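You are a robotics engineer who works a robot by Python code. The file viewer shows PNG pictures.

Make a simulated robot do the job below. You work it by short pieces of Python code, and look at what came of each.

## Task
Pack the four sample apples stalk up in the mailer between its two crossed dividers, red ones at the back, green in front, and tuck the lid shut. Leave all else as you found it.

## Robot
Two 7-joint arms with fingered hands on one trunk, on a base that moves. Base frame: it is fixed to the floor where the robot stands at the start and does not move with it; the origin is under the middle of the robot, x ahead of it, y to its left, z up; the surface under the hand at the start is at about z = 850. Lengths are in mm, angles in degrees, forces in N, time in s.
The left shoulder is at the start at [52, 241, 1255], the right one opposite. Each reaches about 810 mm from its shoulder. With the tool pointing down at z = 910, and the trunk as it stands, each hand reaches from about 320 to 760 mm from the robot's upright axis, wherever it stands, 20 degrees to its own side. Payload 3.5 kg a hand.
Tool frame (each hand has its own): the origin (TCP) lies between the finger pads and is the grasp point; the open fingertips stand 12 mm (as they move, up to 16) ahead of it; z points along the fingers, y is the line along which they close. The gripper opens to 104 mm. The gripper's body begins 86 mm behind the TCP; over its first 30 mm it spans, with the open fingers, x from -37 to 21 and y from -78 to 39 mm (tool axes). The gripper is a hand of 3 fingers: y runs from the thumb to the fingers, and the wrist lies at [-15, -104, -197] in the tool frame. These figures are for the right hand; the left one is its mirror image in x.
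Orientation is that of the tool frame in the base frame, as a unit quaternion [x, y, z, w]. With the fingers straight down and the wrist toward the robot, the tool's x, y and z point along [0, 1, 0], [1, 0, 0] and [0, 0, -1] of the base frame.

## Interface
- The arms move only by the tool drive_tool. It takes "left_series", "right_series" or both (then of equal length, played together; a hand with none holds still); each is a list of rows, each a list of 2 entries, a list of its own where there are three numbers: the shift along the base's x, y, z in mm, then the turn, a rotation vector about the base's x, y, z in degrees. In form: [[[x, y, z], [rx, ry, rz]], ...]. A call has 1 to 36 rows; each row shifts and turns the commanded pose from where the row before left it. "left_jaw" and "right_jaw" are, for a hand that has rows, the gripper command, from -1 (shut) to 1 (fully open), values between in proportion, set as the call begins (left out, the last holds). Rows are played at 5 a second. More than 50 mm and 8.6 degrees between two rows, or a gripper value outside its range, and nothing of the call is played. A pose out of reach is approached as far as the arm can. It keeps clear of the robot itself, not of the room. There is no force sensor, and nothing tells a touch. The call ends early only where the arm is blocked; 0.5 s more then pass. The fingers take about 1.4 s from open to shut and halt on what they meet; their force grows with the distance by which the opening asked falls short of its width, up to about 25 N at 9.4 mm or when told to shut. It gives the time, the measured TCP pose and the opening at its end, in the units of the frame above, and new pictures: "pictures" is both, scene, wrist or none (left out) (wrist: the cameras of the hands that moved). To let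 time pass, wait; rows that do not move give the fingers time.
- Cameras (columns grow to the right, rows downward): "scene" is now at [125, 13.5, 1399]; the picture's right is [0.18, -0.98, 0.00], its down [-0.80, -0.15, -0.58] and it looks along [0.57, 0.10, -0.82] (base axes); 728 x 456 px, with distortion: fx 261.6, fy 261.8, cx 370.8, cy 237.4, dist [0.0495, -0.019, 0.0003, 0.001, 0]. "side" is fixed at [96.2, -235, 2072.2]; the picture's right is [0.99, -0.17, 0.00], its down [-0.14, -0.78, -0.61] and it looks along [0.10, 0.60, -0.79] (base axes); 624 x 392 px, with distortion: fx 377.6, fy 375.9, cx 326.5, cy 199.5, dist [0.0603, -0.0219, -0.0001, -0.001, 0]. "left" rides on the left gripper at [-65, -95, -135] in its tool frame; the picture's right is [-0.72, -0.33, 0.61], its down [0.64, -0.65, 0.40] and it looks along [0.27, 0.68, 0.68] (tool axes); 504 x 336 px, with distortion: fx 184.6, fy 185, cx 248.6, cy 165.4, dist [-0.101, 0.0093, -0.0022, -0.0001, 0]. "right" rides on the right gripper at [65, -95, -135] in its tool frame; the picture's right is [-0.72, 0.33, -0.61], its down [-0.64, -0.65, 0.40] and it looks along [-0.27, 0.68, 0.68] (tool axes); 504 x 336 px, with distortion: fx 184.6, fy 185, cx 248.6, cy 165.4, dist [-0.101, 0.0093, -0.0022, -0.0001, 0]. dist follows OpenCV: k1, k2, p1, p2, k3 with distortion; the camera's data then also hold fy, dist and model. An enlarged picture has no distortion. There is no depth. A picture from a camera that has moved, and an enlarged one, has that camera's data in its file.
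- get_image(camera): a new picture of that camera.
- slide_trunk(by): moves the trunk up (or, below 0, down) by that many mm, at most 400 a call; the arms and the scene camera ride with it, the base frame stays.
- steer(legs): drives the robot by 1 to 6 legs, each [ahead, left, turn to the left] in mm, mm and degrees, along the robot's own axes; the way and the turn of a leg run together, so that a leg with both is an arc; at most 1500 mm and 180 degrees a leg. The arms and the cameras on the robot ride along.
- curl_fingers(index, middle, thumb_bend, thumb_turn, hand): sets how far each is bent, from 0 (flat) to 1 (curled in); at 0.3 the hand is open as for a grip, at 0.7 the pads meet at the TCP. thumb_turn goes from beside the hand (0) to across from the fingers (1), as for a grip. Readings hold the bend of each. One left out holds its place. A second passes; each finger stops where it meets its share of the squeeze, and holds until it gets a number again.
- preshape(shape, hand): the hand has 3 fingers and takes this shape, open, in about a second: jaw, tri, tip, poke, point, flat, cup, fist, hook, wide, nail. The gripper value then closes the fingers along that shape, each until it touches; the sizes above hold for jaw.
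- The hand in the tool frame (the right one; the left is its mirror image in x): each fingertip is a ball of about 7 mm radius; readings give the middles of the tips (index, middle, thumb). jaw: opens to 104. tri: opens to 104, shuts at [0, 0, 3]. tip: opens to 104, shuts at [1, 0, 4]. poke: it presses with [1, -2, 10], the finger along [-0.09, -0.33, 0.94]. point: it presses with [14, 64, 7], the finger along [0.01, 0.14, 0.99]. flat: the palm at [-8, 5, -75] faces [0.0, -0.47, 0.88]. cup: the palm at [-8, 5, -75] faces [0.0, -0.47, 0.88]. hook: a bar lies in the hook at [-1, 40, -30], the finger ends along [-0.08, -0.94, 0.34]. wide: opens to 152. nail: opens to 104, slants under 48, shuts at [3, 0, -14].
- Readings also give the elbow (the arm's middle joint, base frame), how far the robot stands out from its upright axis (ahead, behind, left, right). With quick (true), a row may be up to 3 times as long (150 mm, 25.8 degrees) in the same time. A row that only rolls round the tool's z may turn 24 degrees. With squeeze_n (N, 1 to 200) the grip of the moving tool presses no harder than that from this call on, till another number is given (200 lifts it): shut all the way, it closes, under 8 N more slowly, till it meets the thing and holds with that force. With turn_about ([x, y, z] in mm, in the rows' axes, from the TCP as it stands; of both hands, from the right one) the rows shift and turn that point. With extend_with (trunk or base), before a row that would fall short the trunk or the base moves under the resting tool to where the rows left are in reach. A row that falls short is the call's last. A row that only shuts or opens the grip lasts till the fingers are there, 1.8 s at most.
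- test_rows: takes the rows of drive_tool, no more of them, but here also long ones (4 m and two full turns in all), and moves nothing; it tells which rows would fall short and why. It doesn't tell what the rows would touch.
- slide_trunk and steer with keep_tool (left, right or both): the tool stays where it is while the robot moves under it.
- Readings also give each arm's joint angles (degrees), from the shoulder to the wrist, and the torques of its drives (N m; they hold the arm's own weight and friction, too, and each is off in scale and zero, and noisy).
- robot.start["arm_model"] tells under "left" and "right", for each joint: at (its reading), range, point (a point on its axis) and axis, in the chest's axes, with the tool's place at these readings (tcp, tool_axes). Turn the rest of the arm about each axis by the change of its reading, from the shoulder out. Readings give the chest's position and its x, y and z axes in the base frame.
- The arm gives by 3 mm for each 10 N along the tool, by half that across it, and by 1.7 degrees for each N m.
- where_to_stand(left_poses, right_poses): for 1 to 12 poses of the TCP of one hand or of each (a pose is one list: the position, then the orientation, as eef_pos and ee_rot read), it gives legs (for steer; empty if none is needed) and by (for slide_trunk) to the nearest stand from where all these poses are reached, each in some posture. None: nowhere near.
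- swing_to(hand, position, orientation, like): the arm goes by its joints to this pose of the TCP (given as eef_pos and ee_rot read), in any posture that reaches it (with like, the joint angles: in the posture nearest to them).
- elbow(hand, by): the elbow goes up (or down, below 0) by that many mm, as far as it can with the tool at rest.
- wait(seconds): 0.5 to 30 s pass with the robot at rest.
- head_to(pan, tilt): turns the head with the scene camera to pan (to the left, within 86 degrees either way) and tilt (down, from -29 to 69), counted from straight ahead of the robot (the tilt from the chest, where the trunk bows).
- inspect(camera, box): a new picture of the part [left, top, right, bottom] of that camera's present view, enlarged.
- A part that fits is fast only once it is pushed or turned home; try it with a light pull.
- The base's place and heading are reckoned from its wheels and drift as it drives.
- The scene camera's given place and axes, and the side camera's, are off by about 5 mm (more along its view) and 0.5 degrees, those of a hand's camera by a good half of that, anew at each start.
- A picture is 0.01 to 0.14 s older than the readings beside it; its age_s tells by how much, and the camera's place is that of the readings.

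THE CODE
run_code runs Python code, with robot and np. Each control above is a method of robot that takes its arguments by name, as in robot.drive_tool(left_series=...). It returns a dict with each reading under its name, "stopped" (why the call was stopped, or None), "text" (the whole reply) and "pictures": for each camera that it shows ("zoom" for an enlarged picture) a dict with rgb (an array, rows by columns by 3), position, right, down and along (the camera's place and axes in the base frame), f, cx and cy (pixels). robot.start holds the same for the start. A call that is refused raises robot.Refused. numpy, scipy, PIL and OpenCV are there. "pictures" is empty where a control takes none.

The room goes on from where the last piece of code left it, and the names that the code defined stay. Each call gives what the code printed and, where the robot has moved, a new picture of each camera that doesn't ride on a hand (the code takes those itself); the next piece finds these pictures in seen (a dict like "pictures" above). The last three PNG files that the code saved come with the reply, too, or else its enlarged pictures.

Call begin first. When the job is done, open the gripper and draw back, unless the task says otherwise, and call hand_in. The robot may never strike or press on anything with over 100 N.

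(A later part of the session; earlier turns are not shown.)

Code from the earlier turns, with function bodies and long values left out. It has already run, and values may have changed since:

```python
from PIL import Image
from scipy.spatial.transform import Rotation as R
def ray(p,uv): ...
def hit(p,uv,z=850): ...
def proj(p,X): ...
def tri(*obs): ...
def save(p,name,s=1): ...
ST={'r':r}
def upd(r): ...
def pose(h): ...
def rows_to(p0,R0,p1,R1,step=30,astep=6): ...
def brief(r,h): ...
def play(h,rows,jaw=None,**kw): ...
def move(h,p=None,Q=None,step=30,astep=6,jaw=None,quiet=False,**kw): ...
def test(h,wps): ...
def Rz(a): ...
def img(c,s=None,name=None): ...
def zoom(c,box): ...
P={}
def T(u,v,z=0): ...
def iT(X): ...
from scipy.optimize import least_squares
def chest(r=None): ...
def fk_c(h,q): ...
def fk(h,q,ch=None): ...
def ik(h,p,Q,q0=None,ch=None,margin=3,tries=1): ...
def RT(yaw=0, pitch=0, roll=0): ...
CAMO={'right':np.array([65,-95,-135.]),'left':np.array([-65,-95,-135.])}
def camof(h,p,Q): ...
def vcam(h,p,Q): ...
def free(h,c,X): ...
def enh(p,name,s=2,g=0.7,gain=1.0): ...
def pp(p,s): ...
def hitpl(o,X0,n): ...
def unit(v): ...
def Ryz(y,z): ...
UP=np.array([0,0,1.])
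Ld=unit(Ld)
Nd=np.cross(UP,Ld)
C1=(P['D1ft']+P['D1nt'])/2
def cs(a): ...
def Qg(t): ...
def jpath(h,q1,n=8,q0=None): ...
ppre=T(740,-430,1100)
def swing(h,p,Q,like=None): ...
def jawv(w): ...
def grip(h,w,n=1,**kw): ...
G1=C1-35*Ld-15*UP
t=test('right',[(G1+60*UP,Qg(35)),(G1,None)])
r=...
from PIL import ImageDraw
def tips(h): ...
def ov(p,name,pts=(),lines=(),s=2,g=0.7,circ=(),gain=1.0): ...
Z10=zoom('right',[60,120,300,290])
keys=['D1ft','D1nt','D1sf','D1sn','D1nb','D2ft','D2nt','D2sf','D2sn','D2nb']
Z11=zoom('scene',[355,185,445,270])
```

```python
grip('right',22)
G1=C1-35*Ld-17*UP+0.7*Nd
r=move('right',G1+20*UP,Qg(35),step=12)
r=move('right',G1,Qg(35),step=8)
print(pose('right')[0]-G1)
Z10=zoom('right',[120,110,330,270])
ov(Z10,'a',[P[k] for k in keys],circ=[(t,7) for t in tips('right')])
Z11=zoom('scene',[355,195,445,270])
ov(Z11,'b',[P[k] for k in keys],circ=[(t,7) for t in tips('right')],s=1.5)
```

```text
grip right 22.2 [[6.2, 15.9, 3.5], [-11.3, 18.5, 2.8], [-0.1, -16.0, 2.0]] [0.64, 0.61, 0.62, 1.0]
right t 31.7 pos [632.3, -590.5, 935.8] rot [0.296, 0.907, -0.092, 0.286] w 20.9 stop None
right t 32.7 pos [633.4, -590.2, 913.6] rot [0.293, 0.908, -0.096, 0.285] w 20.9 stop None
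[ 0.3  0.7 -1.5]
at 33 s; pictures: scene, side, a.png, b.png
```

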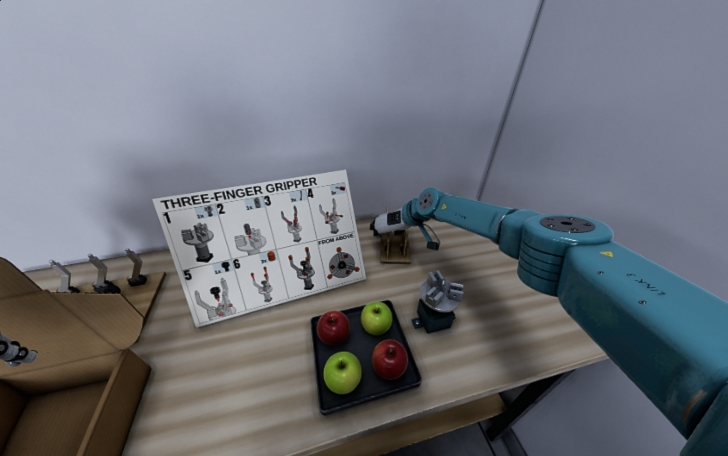

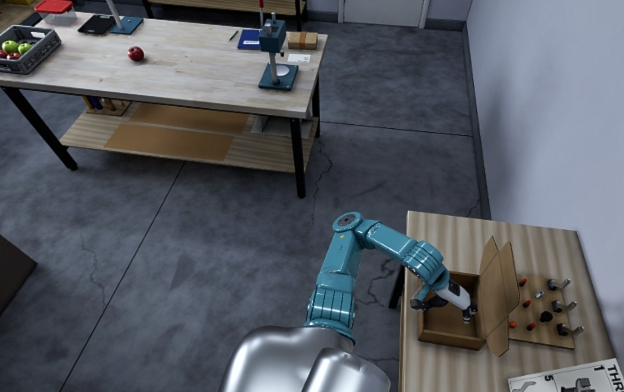

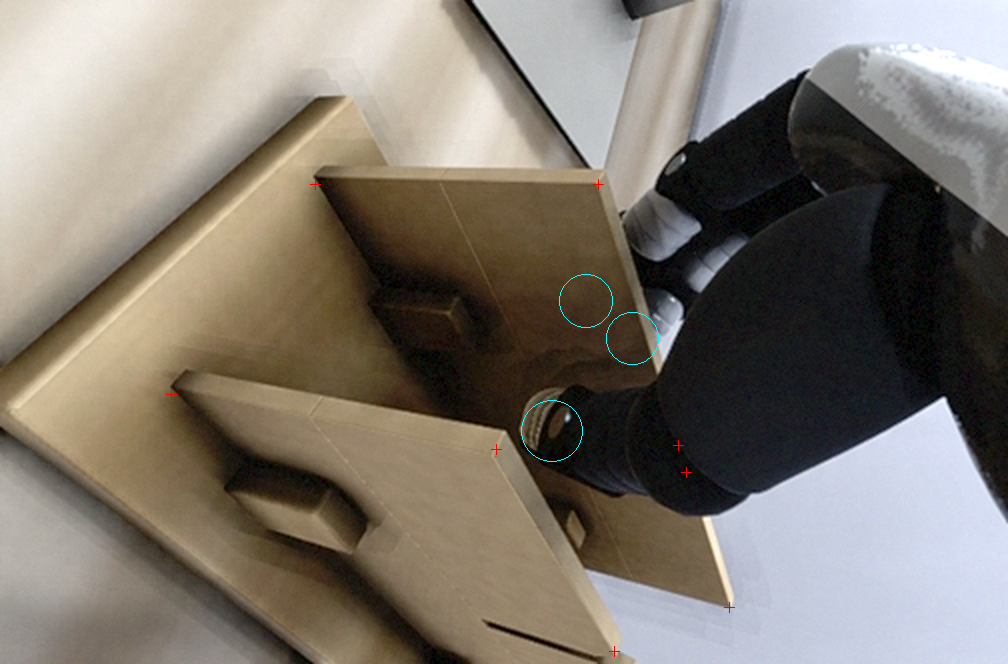

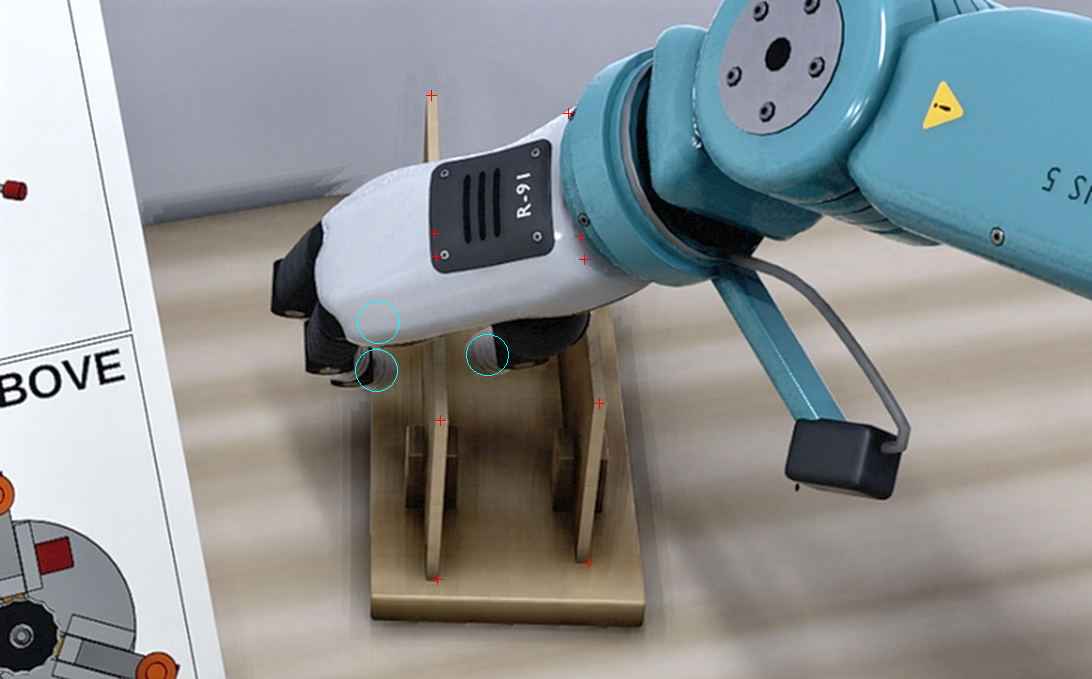

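```python
grip('right',0,squeeze_n=15)
print(pose('right')[0]-G1)
p,Q=pose('right')
r=play('right',[[[0,0,5],[0,0,0]]]*3);brief(r,'right')
print(r['right_fingertips'])
Z10=zoom('right',[120,110,330,270])
enh(Z10,'a')
Z11=zoom('scene',[355,195,445,270])
ov(Z11,'b',[P[k] for k in keys],circ=[(t,7) for t in tips('right')],s=1.5)
```

```text
grip right 2.6 [[6.2, 5.0, 2.8], [-10.9, 5.0, 4.7], [0.3, -9.0, 2.9]] [0.71, 0.7, 0.68, 1.0]
[ 0.4  0.2 -1.1]
right t 35.0 pos [635.2, -590.0, 930.1] rot [0.294, 0.907, -0.097, 0.286] w 2.1 stop None
[[6.2, 5.0, 2.8], [-11.1, 4.9, 2.8], [0.3, -9.0, 2.9]]
at 35 s; pictures: scene, side, a.png, b.png
```

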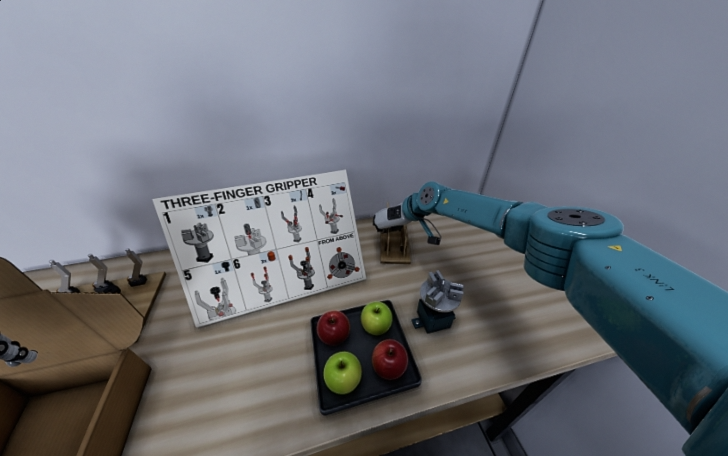

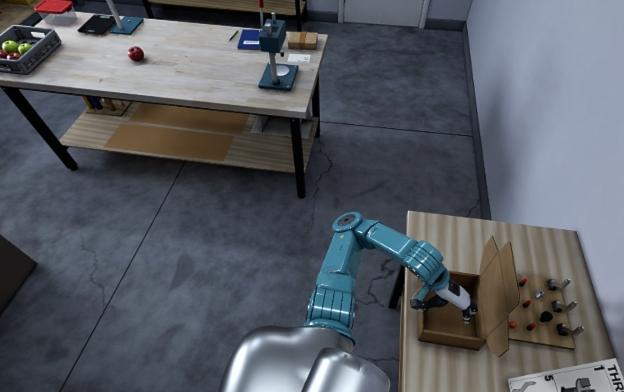

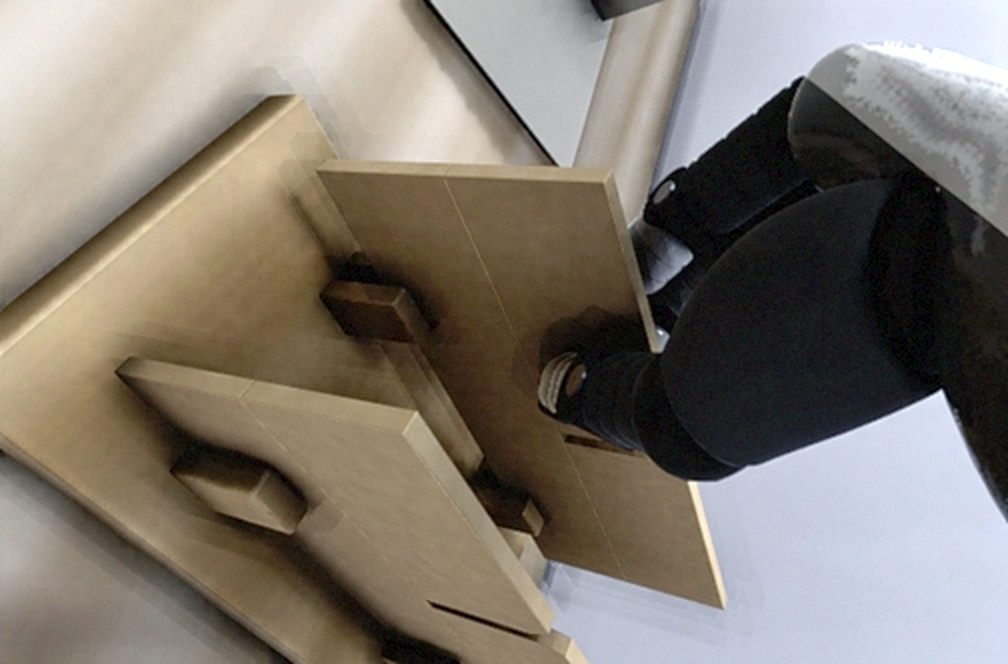

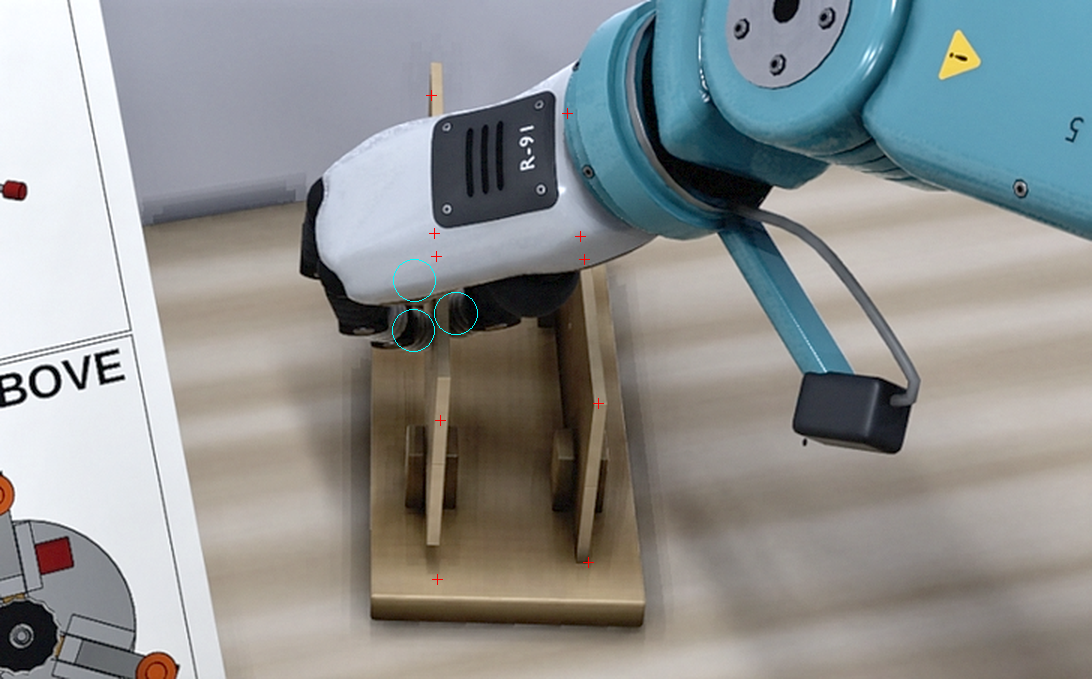

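```python
r=play('right',[[[0,0,6],[0,0,0]]]*5+[[[0,0,15],[0,0,0]]]*4);brief(r,'right')
r=move('right',T(720,-400,1110),step=20)
print(r['right_joint angles'])
Ua=T(1,0,0);Va=T(0,1,0)
for dn in (0,15):
  c,s=cs(dn)
  QRh=Ryz(Ua,Va*c-UP*s);QLh=Ryz(Ua,-Va*c+UP*s)
  pR=T(500,-70,1170)
  for q0 in (None,[60,40,-30,100,-90,40,-90],[40,30,0,100,0,40,0]):
    e,q=ik('right',pR,QRh,q0=q0);print('R',dn,round(e,1),q,iT(fk('right',q)[2][3]))
  pL=pR+QRh.apply([-55,0,80])
  for q0 in (None,[40,30,0,100,0,-40,0]):
    e,q=ik('left',pL,QLh,q0=q0);print('L',dn,round(e,1),q,iT(fk('left',q)[2][3]))
Z10=zoom('right',[120,110,330,270]);enh(Z10,'a')
```

```text
right t 37.3 pos [635.2, -590.3, 1021.0] rot [0.293, 0.908, -0.097, 0.285] w 2.1 stop None
right t 39.2 pos [546.9, -617.1, 1109.4] rot [0.293, 0.907, -0.096, 0.286] w 2.1 stop None
[107.4, 51.3, -103.2, 80.6, -73.2, 39.3, 118.6]
R 0 0.0 [ 66.5  41.9 -79.9 129.5 -13.2 -32.  169. ] [ 342.7 -541.6 1137.7]
R 0 0.0 [  26.3   18.2  -34.2  129.5 -146.6   41.8  -87.8] [ 253.4 -440.2  986.9]
R 0 0.0 [ 20.    7.5 -25.8 129.5  38.8 -49.6  77.2] [ 227.8 -388.1  966.2]
L 0 0.0 [  4.3  19.8   6.9 124.8  85.9 -54.7  42.7] [149.6 225.2 967.5]
L 0 0.0 [  5.4  12.9  10.9 124.8  83.  -62.2  41.9] [154.9 192.1 957.8]
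R 15 0.0 [  95.9   41.6 -100.6  132.1    2.8  -38.5  168.5] [ 371.4 -540.2 1247.7]
R 15 0.0 [  41.7   24.8  -41.7  132.1 -147.7   56.4  -79.1] [ 311.5 -470.3 1036.5]
R 15 0.0 [ 29.    6.3 -26.2 132.1  33.9 -69.5  78.6] [ 271.2 -382.   985. ]
L 15 0.0 [ -0.4  14.    2.3 117.  101.7 -46.2  26.9] [125.9 193.7 956.8]
L 15 0.0 [  0.6   4.3   8.9 117.   94.9 -56.5  28.8] [129.9 147.  948.9]
at 39 s; pictures: scene, side, a.png
```

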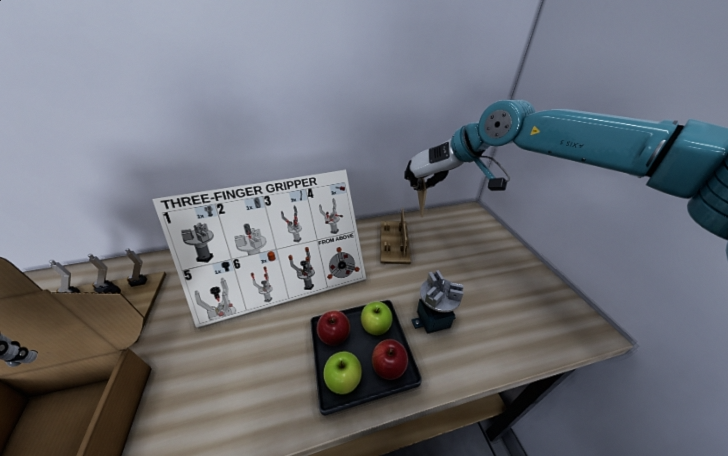

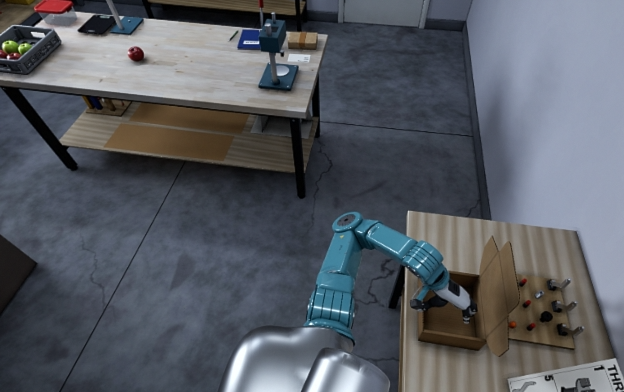

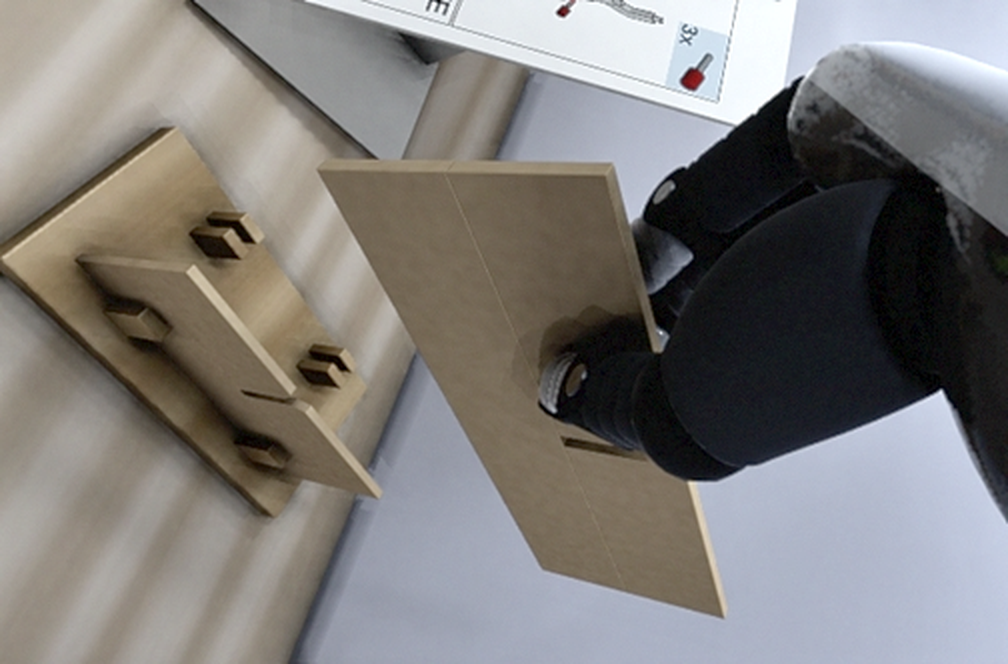

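```python
def fitplate(obs,X0,M0,prior=0.0):
    # obs: list of (model point in (L,N,H), (pic,uv))
    def f(x):
        M=R.from_rotvec(x[3:],degrees=True).as_matrix()@M0;X=X0+x[:3];o=[]
        for m,(p,uv) in obs:
            W=X+M@np.array(m,float);oo,v=ray(p,uv);d=W-oo;e=d-v*(d@v);o+=[e@p['right'],e@p['down']]
        return np.concatenate([o,x*prior])
    s=least_squares(f,np.zeros(6))
    return X0+s.x[:3],R.from_rotvec(s.x[3:],degrees=True).as_matrix()@M0,s.fun[:-6]
a=pp(Z10,2);h1=92.25;h2=82.25
p,Q=pose('right')
M0=np.stack([Ld,Nd,UP],1)
X,M,res_=fitplate([((-h1,-2,-35),a(318,171)),((-h1,-2,35),a(607,181)),((h1,-2,35),a(724,616)),((h1,-2,-35),a(542,569)),((-h1,2,35),a(612,163)),((-h1,2,-35),a(326,159)),((-2.5,-2,-.5),a(561,436))],p+35*Ld-17*UP,M0)
print(res_);inR=(Q.inv().apply(X-p),Q.inv().as_matrix()@M);print(inR[0],inR[1].round(3).tolist())
c,s=cs(10)
QRh=Ryz(Ua,Va*c-UP*s);pR=T(490,-70,1180)
for q0 in ([26,18,-34,129,-146,42,-88],[20,7,-26,129,39,-50,77]):
    e,q=ik('right',pR,QRh,q0=q0);print(e,q);jpath('right',q)
t=test('right',[(T(560,-300,1200),Ryz(Ua+Va,Va*.7+Ua*.1-UP*.7)),(pR,QRh)])
```

```text
[-0.3 -0.  -0.  -0.6  0.   0.2  0.1 -0.2  0.4  0.4  0.3  0.3 -0.4 -0.1]
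[-17.5  -1.1  31.4] [[-0.809, -0.017, -0.587], [-0.024, 1.0, 0.004], [0.587, 0.017, -0.81]]
0.00011608905543377743 [  33.5   18.5  -34.9  134.1 -147.7   57.4  -85.3]
0.0 tcp [ 719.2 -402.5 1109.2] cam [ 566.8 -455.2 1183.2] wr [ 592.8 -472.  1280.2] el [ 334.3 -579.  1288.1]
0.12 tcp [ 709.  -326.7 1080. ] cam [ 581.8 -429.4 1149. ] wr [ 584.4 -406.  1248.1] el [ 352.9 -562.9 1259.3]
0.25 tcp [ 687.7 -245.6 1066.9] cam [ 603.3 -385.7 1135.8] wr [ 563.9 -348.6 1222.2] el [ 365.6 -546.2 1225.7]
0.38 tcp [ 652.5 -167.6 1070.3] cam [ 613.9 -324.4 1143.8] wr [ 535.1 -302.6 1204.7] el [ 371.4 -529.1 1188.5]
0.5 tcp [ 606.9 -103.6 1088. ] cam [ 600.8 -260.4 1170.7] wr [ 502.3 -269.6 1195.6] el [ 369.7 -511.6 1149.2]
0.62 tcp [ 559.4  -61.4 1114.6] cam [ 562.5 -211.7 1208.7] wr [ 469.4 -250.4 1193.4] el [ 360.  -494.  1109.7]
0.75 tcp [ 520.   -43.  1142.7] cam [ 507.2 -187.5 1244.8] wr [ 438.7 -244.7 1195.3] el [ 342.3 -476.4 1071.3]
0.88 tcp [ 496.   -46.6 1166. ] cam [ 447.2 -184.4 1266.4] wr [ 411.  -250.9 1198.2] el [ 317.2 -458.8 1035.9]
1.0 tcp [ 490.  -70. 1180.] cam [ 395.  -191.7 1267.5] wr [ 385.5 -266.8 1199.4] el [ 285.  -441.2 1004.9]
0.00012250900114186398 [ 26.8   7.5 -26.8 134.1  34.1 -64.8  81.7]
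0.0 tcp [ 719.2 -402.5 1109.2] cam [ 566.8 -455.2 1183.2] wr [ 592.8 -472.  1280.2] el [ 334.3 -579.  1288.1]
0.12 tcp [ 696.8 -248.5 1119.6] cam [ 556.7 -349.4 1160.3] wr [ 585.4 -394.8 1246.9] el [ 357.8 -557.4 1256.7]
0.25 tcp [ 656.5 -136.8 1153.7] cam [ 526.2 -257.  1157.8] wr [ 562.7 -328.5 1220.6] el [ 373.3 -534.6 1218.5]
0.38 tcp [ 620.5  -72.3 1195.8] cam [ 488.3 -188.9 1175.4] wr [ 530.6 -277.  1204.4] el [ 379.5 -510.9 1175.8]
0.5 tcp [ 597.7  -46.  1227.3] cam [ 455.2 -149.2 1205.2] wr [ 495.2 -242.7 1198.2] el [ 375.5 -486.6 1130.9]
0.62 tcp [ 583.4  -42.5 1237. ] cam [ 432.6 -135.9 1235.9] wr [ 461.7 -226.3 1199.1] el [ 360.9 -461.9 1086.5]
0.75 tcp [ 565.9  -48.6 1225.7] cam [ 419.1 -142.8 1258.4] wr [ 432.8 -226.9 1202.6] el [ 336.2 -437.2 1045.1]
0.88 tcp [ 535.7  -57.8 1203.2] cam [ 408.9 -163.2 1268.7] wr [ 408.4 -241.8 1203.7] el [ 302.3 -412.5 1008.9]
1.0 tcp [ 490.  -70. 1180.] cam [ 395.  -191.7 1267.5] wr [ 385.7 -266.9 1199.4] el [ 260.7 -388.   980.1]
every row is in reach
right fingertips at the last pose, as now bent (base frame): [[446.0, -224.0, 1184.0], [445.0, -226.0, 1168.0], [432.0, -221.0, 1179.0]]
at 39 s; pictures: scene, side
```

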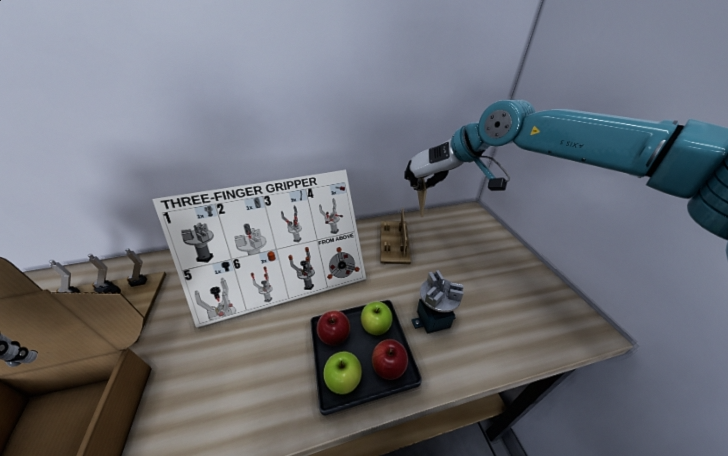

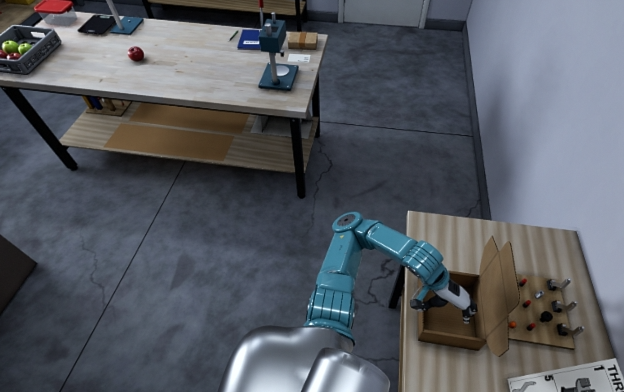

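```python
r=move('right',T(560,-300,1200),Ryz(Ua+Va,Va*.7+Ua*.1-UP*.7),step=25,astep=5)
r=move('right',pR,QRh,step=25,astep=5)
print(r['right_joint angles'],iT(r['right_elbow']))
r=upd(robot.head_to(pan=12,tilt=38))
def plate(h,inH):
    p,Q=pose(h); return p+Q.apply(inH[0]),Q.as_matrix()@inH[1]
X,M=plate('right',inR)
c,s=cs(35)
QL=Ryz(M[:,1],M[:,2]*c-M[:,0]*s)
GL=X+M@np.array([52,0,-35+18])+M[:,1]*0.7
print(iT(GL),iT(QL.apply([0,0,1])))
pLpre=GL-QL.apply([0,0,70])
t=test('left',[(T(420,160,1150),Ryz(Ua,-Va-UP)),(pLpre,QL),(GL,None)])
```

```text
right t 42.7 pos [430.3, -464.5, 1198.8] rot [0.554, 0.736, 0.384, -0.066] w 2.5 stop None
right t 45.4 pos [440.7, -227.9, 1179.7] rot [0.628, 0.443, 0.52, -0.373] w 1.9 stop None
[89.0, 43.0, -94.6, 133.9, 0.1, -38.9, 168.5] [ 367.7 -545.1 1222.2]
[ 488.7   -5.4 1117.3] [ 0.  -1.   0.2]
every row is in reach
left fingertips at the last pose, as now bent (base frame): [[515.0, -185.0, 1122.0], [514.0, -189.0, 1106.0], [404.0, -149.0, 1119.0]]
at 47 s; pictures: scene, side
```

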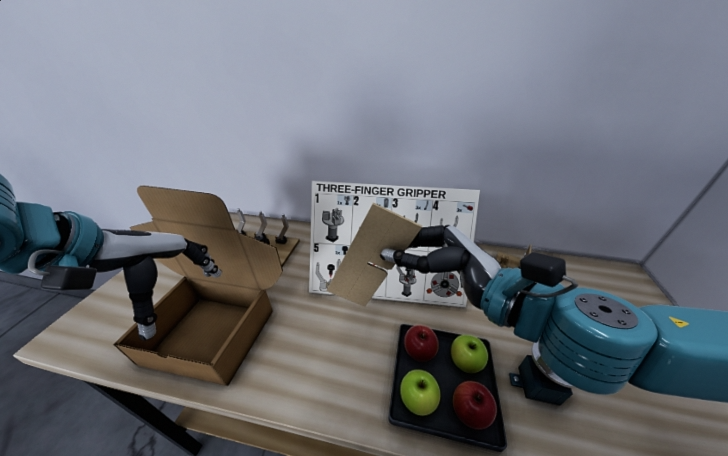

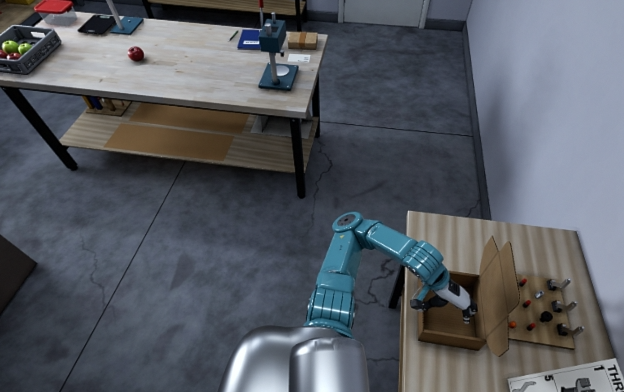

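```python
grip('left',32)
r=move('left',T(420,160,1150),Ryz(Ua,-Va-UP),step=25,astep=6)
r=move('left',pLpre,QL,step=25,astep=6)
print(r['left_joint angles'],iT(r['left_elbow']))
def outline(X,M,h,y=-2):
    m=[(-h,y,-35),(-h,y,35),(-6.5,y,35),(-2.5,y,28.5),(-2.5,y,-.5),(2.5,y,-.5),(2.5,y,28.5),(6.5,y,35),(h,y,35),(h,y,-35),(-h,y,-35)]
    return [X+M@np.array(a) for a in m]
X,M=plate('right',inR)
def boxof(p,Xs,m=15):
    uv=proj(p,Xs);H,W=p['rgb'].shape[:2]
    return [max(0,uv[:,0].min()-m),max(0,uv[:,1].min()-m),min(W,uv[:,0].max()+m),min(H,uv[:,1].max()+m)]
def zat(c,Xs,m=15): return zoom(c,boxof(img(c),Xs,m))
ZL=zat('left',outline(X,M,h1)+list(tips('left')))
ov(ZL,'a',lines=[outline(X,M,h1)],circ=[(t,7) for t in list(tips('left'))+list(tips('right'))])
ZS=zat('scene',outline(X,M,h1)+list(tips('left')))
ov(ZS,'b',lines=[outline(X,M,h1)],circ=[(t,7) for t in list(tips('left'))+list(tips('right'))],s=1.5)
```

```text
grip left 32.5 [[-6.0, 21.9, 3.5], [10.8, 23.3, 4.2], [-0.3, -24.4, 3.1]] [0.58, 0.58, 0.57, 1.0]
left t 50.2 pos [451.4, 13.3, 1151.4] rot [0.753, 0.536, -0.311, 0.221] w 32.2 stop None
left t 52.6 pos [480.6, -100.2, 1105.4] rot [-0.515, -0.387, 0.626, -0.44] w 32.2 stop None
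[-0.3, 11.9, 19.6, 119.6, 98.4, -63.2, 34.6] [125.2 191.  956.9]
at 53 s; pictures: scene, side, a.png, b.png
```

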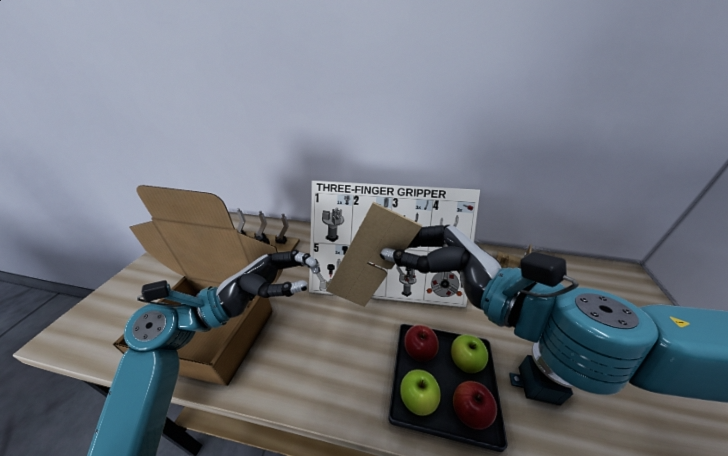

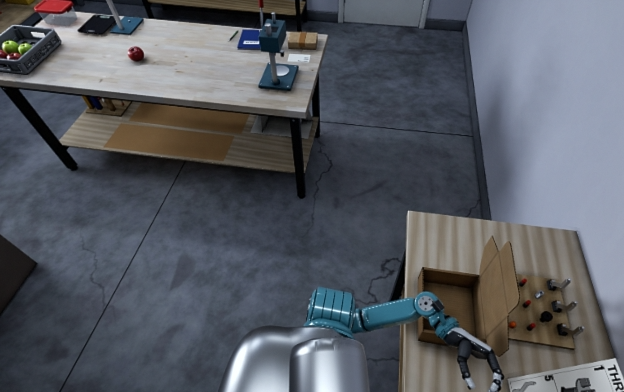

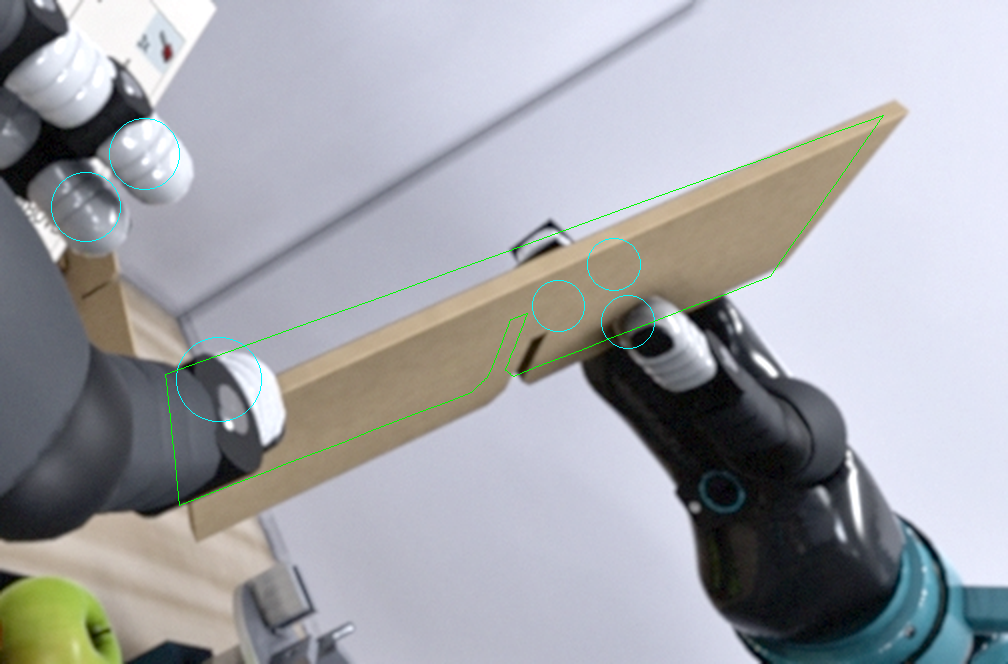

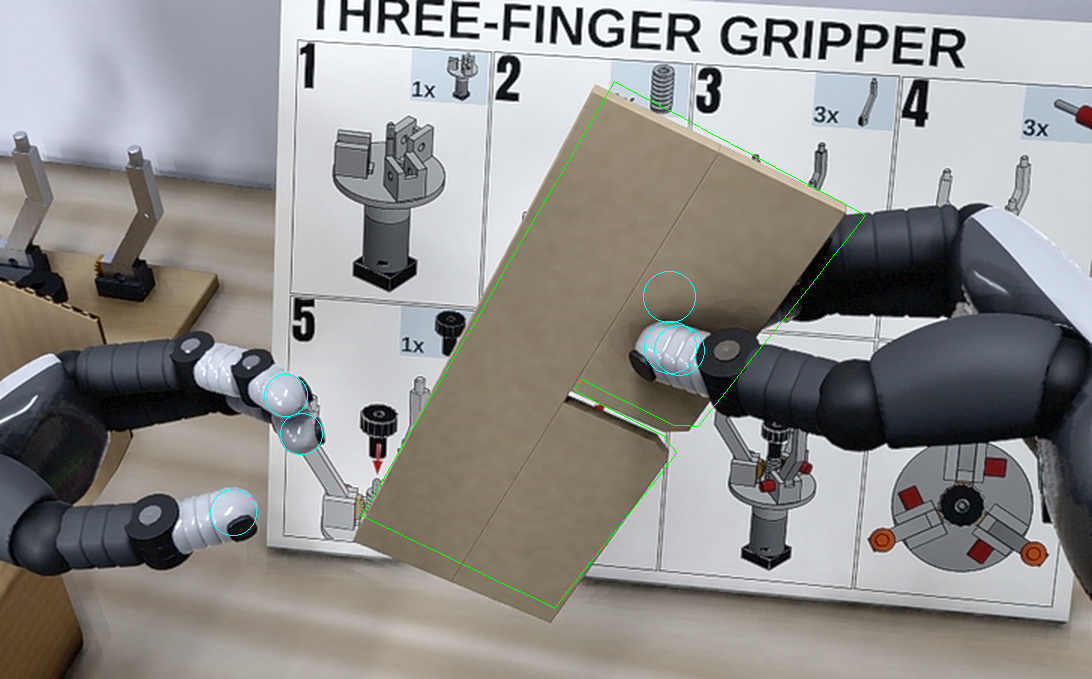

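```python
GL2=GL-2.0*UP+2.0*Va-1.0*Ua
r=move('left',GL2,QL,step=12)
ZL=zat('left',outline(X,M,h1)+list(tips('left')))
ov(ZL,'a',lines=[outline(X,M,h1)],circ=[(t,7) for t in list(tips('left'))+list(tips('right'))])
ZS=zat('scene',outline(X,M,h1)+list(tips('left')))
ov(ZS,'b',lines=[outline(X,M,h1)],circ=[(t,7) for t in list(tips('left'))+list(tips('right'))],s=1.5)
```

```text
left t 54.2 pos [457.6, -165.4, 1114.7] rot [-0.522, -0.386, 0.621, -0.44] w 32.2 stop None
at 54 s; pictures: scene, side, a.png, b.png
```

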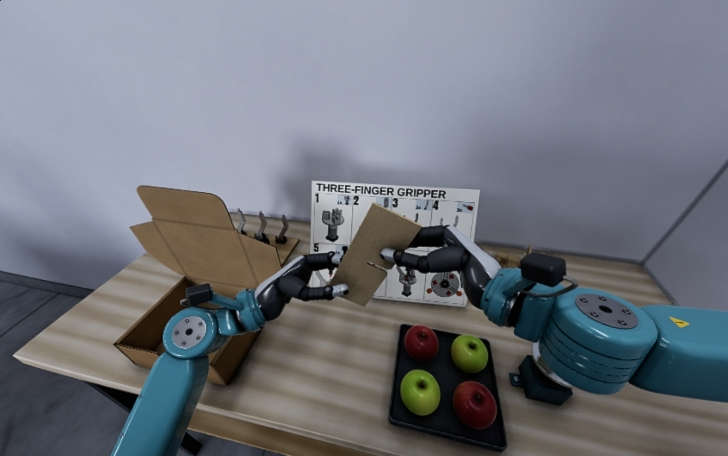

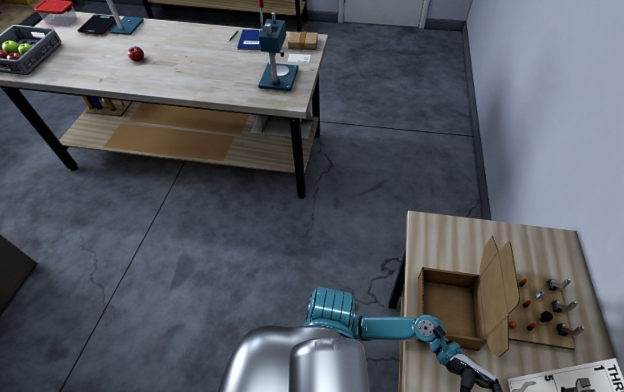

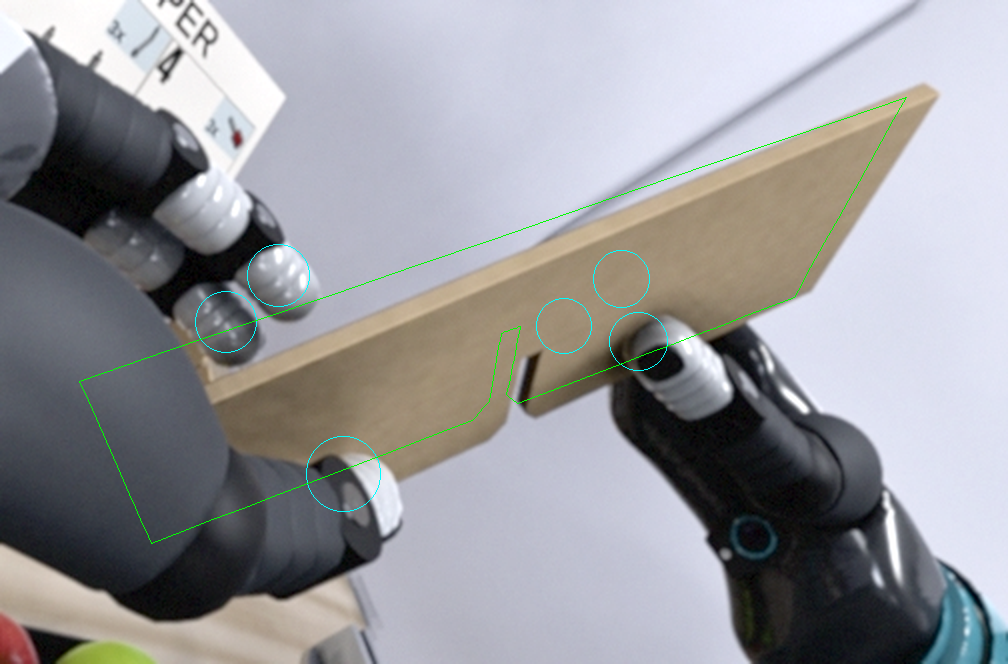

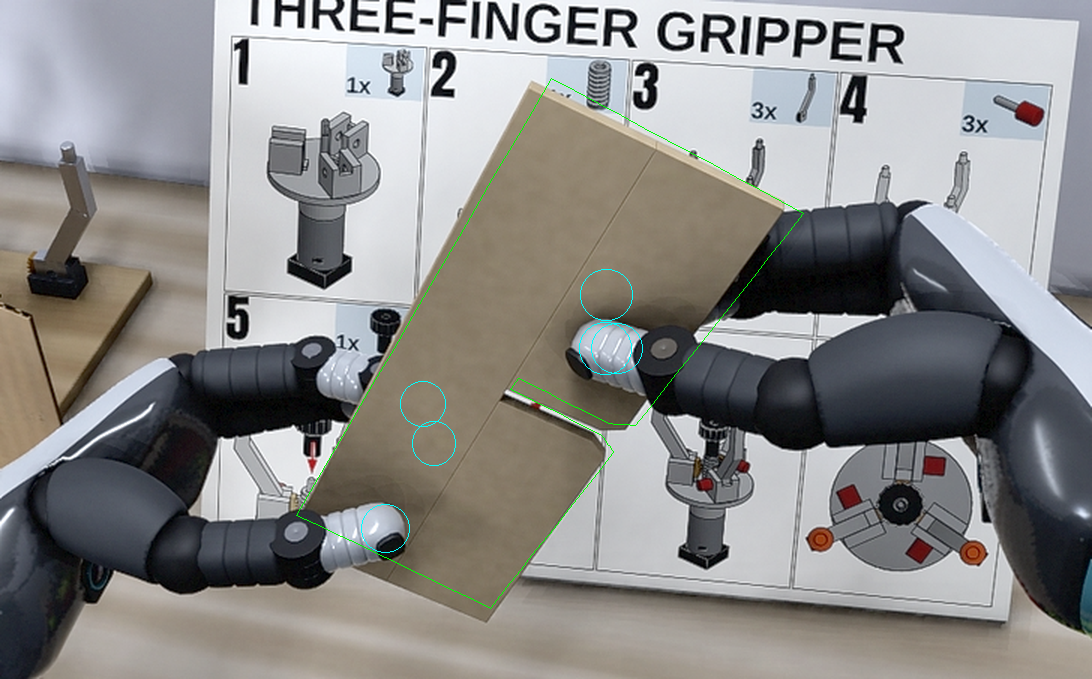

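```python
grip('left',16)
ZL=zoom('left',[180,130,330,250])
ov(ZL,'a',circ=[(t,7) for t in list(tips('left'))+list(tips('right'))])
ZR=zat('right',outline(X,M,h1)+list(tips('left')))
ov(ZR,'b',lines=[outline(X,M,h1)],circ=[(t,7) for t in list(tips('left'))+list(tips('right'))])
ZD=zat('side',list(tips('left')),20)
enh(ZD,'c',1.5)
```

```text
grip left 14.6 [[-5.5, 15.6, 4.1], [10.5, 14.8, 3.9], [0.1, -15.8, 3.1]] [0.64, 0.64, 0.64, 1.0]
Traceback (most recent call last):
  File "code30", line 7, in <module>
    ZD=zat('side',list(tips('left')),20)
  File "code28", line 13, in zat
    def zat(c,Xs,m=15): return zoom(c,boxof(img(c),Xs,m))
                               ~~~~^^^^^^^^^^^^^^^^^^^^^^
  File "code3", line 41, in zoom
    return robot.inspect(camera=c,box=[int(b) for b in box])['pictures']['zoom']
           ~~~~~~~~~~~~~^^^^^^^^^^^^^^^^^^^^^^^^^^^^^^^^^^^^
Refused: 400 is not a number from 0 to 392
at 56 s; pictures: scene, side, a.png, b.png
```

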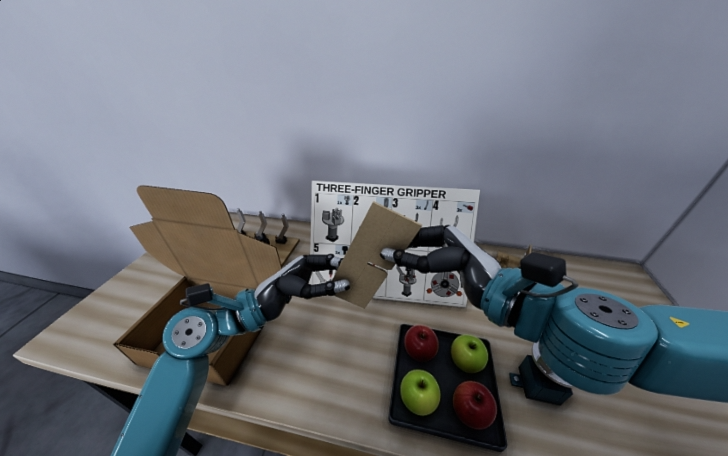

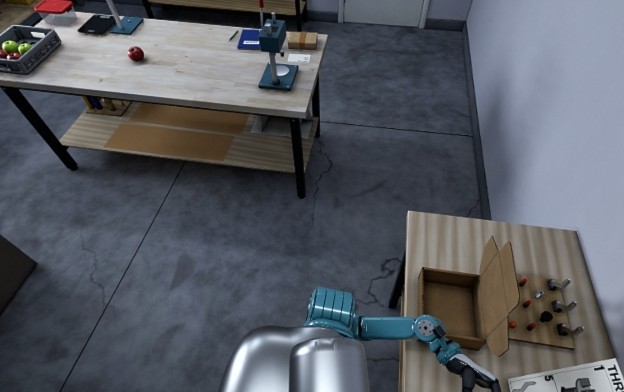

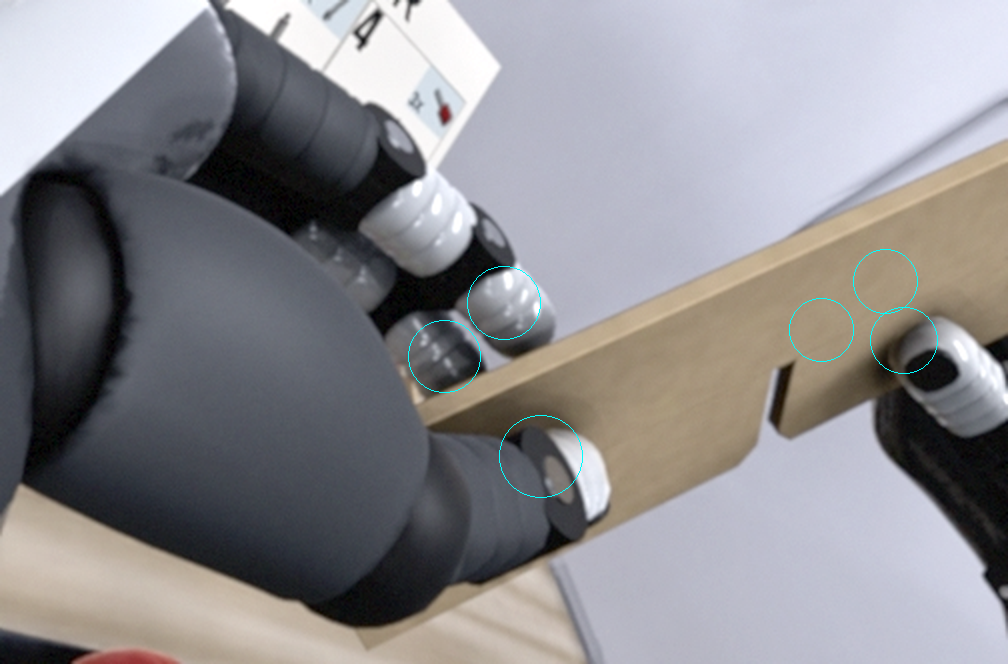

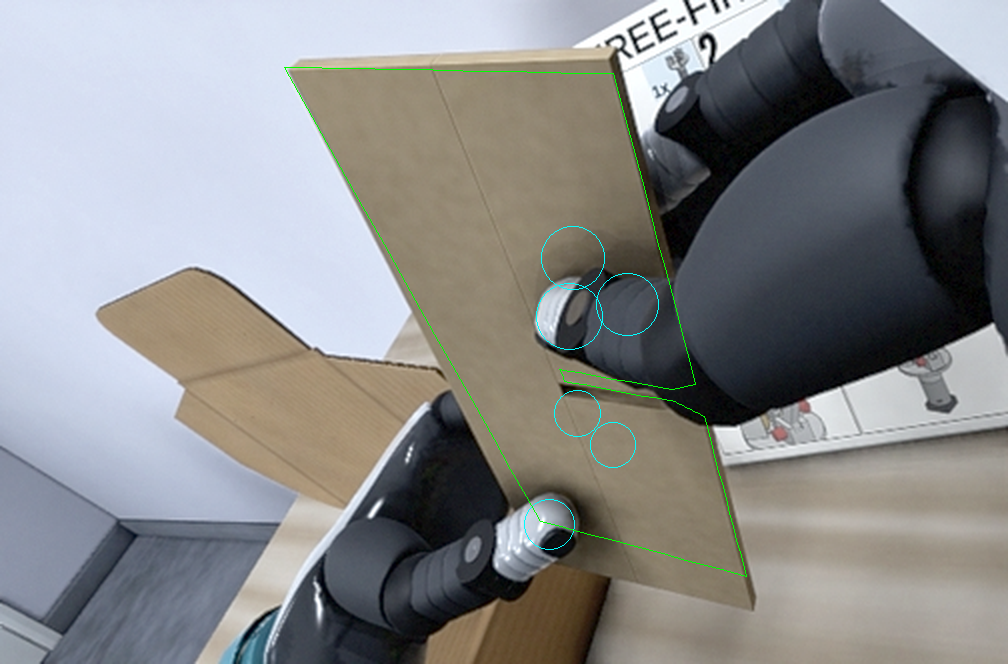

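```python
a=pp(ZR,2);b=pp(ZS,1.5)
Xa,Ma,res_=fitplate([((-h1,-2,-35),a(287,70)),((-h1,-2,35),a(611,65)),((h1,-2,35),a(752,610)),((-h1,2,35),a(618,47)),((-h1,2,-35),a(295,59)),((-2.5,-2,-.5),a(560,385)),((h1,-2,-.5),a(640,589)),((-h1,-2,-.5),a(433,68))],X,M)
print(res_);p,Q=pose('right');print(Q.inv().apply(Xa-p),(Q.inv().as_matrix()@Ma).round(3).tolist(),R.from_matrix(M.T@Ma).as_rotvec(degrees=True))
Xb,Mb,res_=fitplate([((-h1,-2,-35),b(529,90)),((-h1,-2,35),b(784,212)),((h1,-2,35),b(486,622)),((-2.5,-2,-.5),b(505,391)),((h1,-2,-.5),b(388,581)),((-h1,-2,-.5),b(655,150))],X,M)
print(res_,R.from_matrix(M.T@Mb).as_rotvec(degrees=True))
for XX,MM in((Xa,Ma),(Xb,Mb)):
    print('left tips',((tips('left')-XX)@MM).round(1).tolist(),'right tips',((tips('right')-XX)@MM).round(1).tolist())
```

```text
[-0.2  0.2  0.1 -0.6  0.4  0.6  0.2  0.3  0.5  0.4 -0.3  0.2 -0.4 -0.8
 -0.3 -0.2]
[-18.8  -5.5  30.4] [[-0.824, -0.057, -0.564], [-0.092, 0.995, 0.035], [0.559, 0.08, -0.825]] [-1.6 -1.7 -4. ]
[-0.2 -0.  -0.1 -0.   0.2  0.1  0.3 -0.2 -0.3 -0.   0.2  0.2] [-2.5 -1.4 -1.7]
left tips [[44.8, 22.3, -17.9], [58.4, 22.2, -9.4], [52.3, -8.7, -16.6]] right tips [[-37.0, 7.0, 9.2], [-22.8, 7.7, 18.8], [-32.3, -5.5, 12.1]]
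left tips [[41.9, 18.1, -14.6], [55.4, 17.4, -6.0], [48.2, -13.1, -13.7]] right tips [[-40.6, 5.7, 12.0], [-26.4, 5.6, 21.7], [-36.5, -7.0, 14.7]]
at 56 s; pictures: none, as the robot has not moved
```

```python
p,Q=pose('left')
dR=R.from_rotvec(M@np.array([-2,-1.5,-2.8]),degrees=True)
r=move('left',p-4*M[:,1],dR*Q,step=5)
grip('left',0,squeeze_n=25)
ZR=zat('right',outline(X,M,h1)+list(tips('left')))
ov(ZR,'b',lines=[outline(X,M,h1)],circ=[(t,7) for t in list(tips('left'))+list(tips('right'))])
ZL=zat('left',outline(X,M,h1)+list(tips('left')))
ov(ZL,'a',circ=[(t,7) for t in list(tips('left'))+list(tips('right'))])
```

```text
left t 56.1 pos [453.4, -163.1, 1112.7] rot [-0.497, -0.401, 0.623, -0.453] w 15.8 stop None
grip left 0.0 [[-5.5, 5.7, 3.8], [10.5, 5.7, 4.1], [0.1, -9.3, 3.4]] [0.7, 0.7, 0.7, 1.0]
at 57 s; pictures: scene, side, b.png, a.png
```

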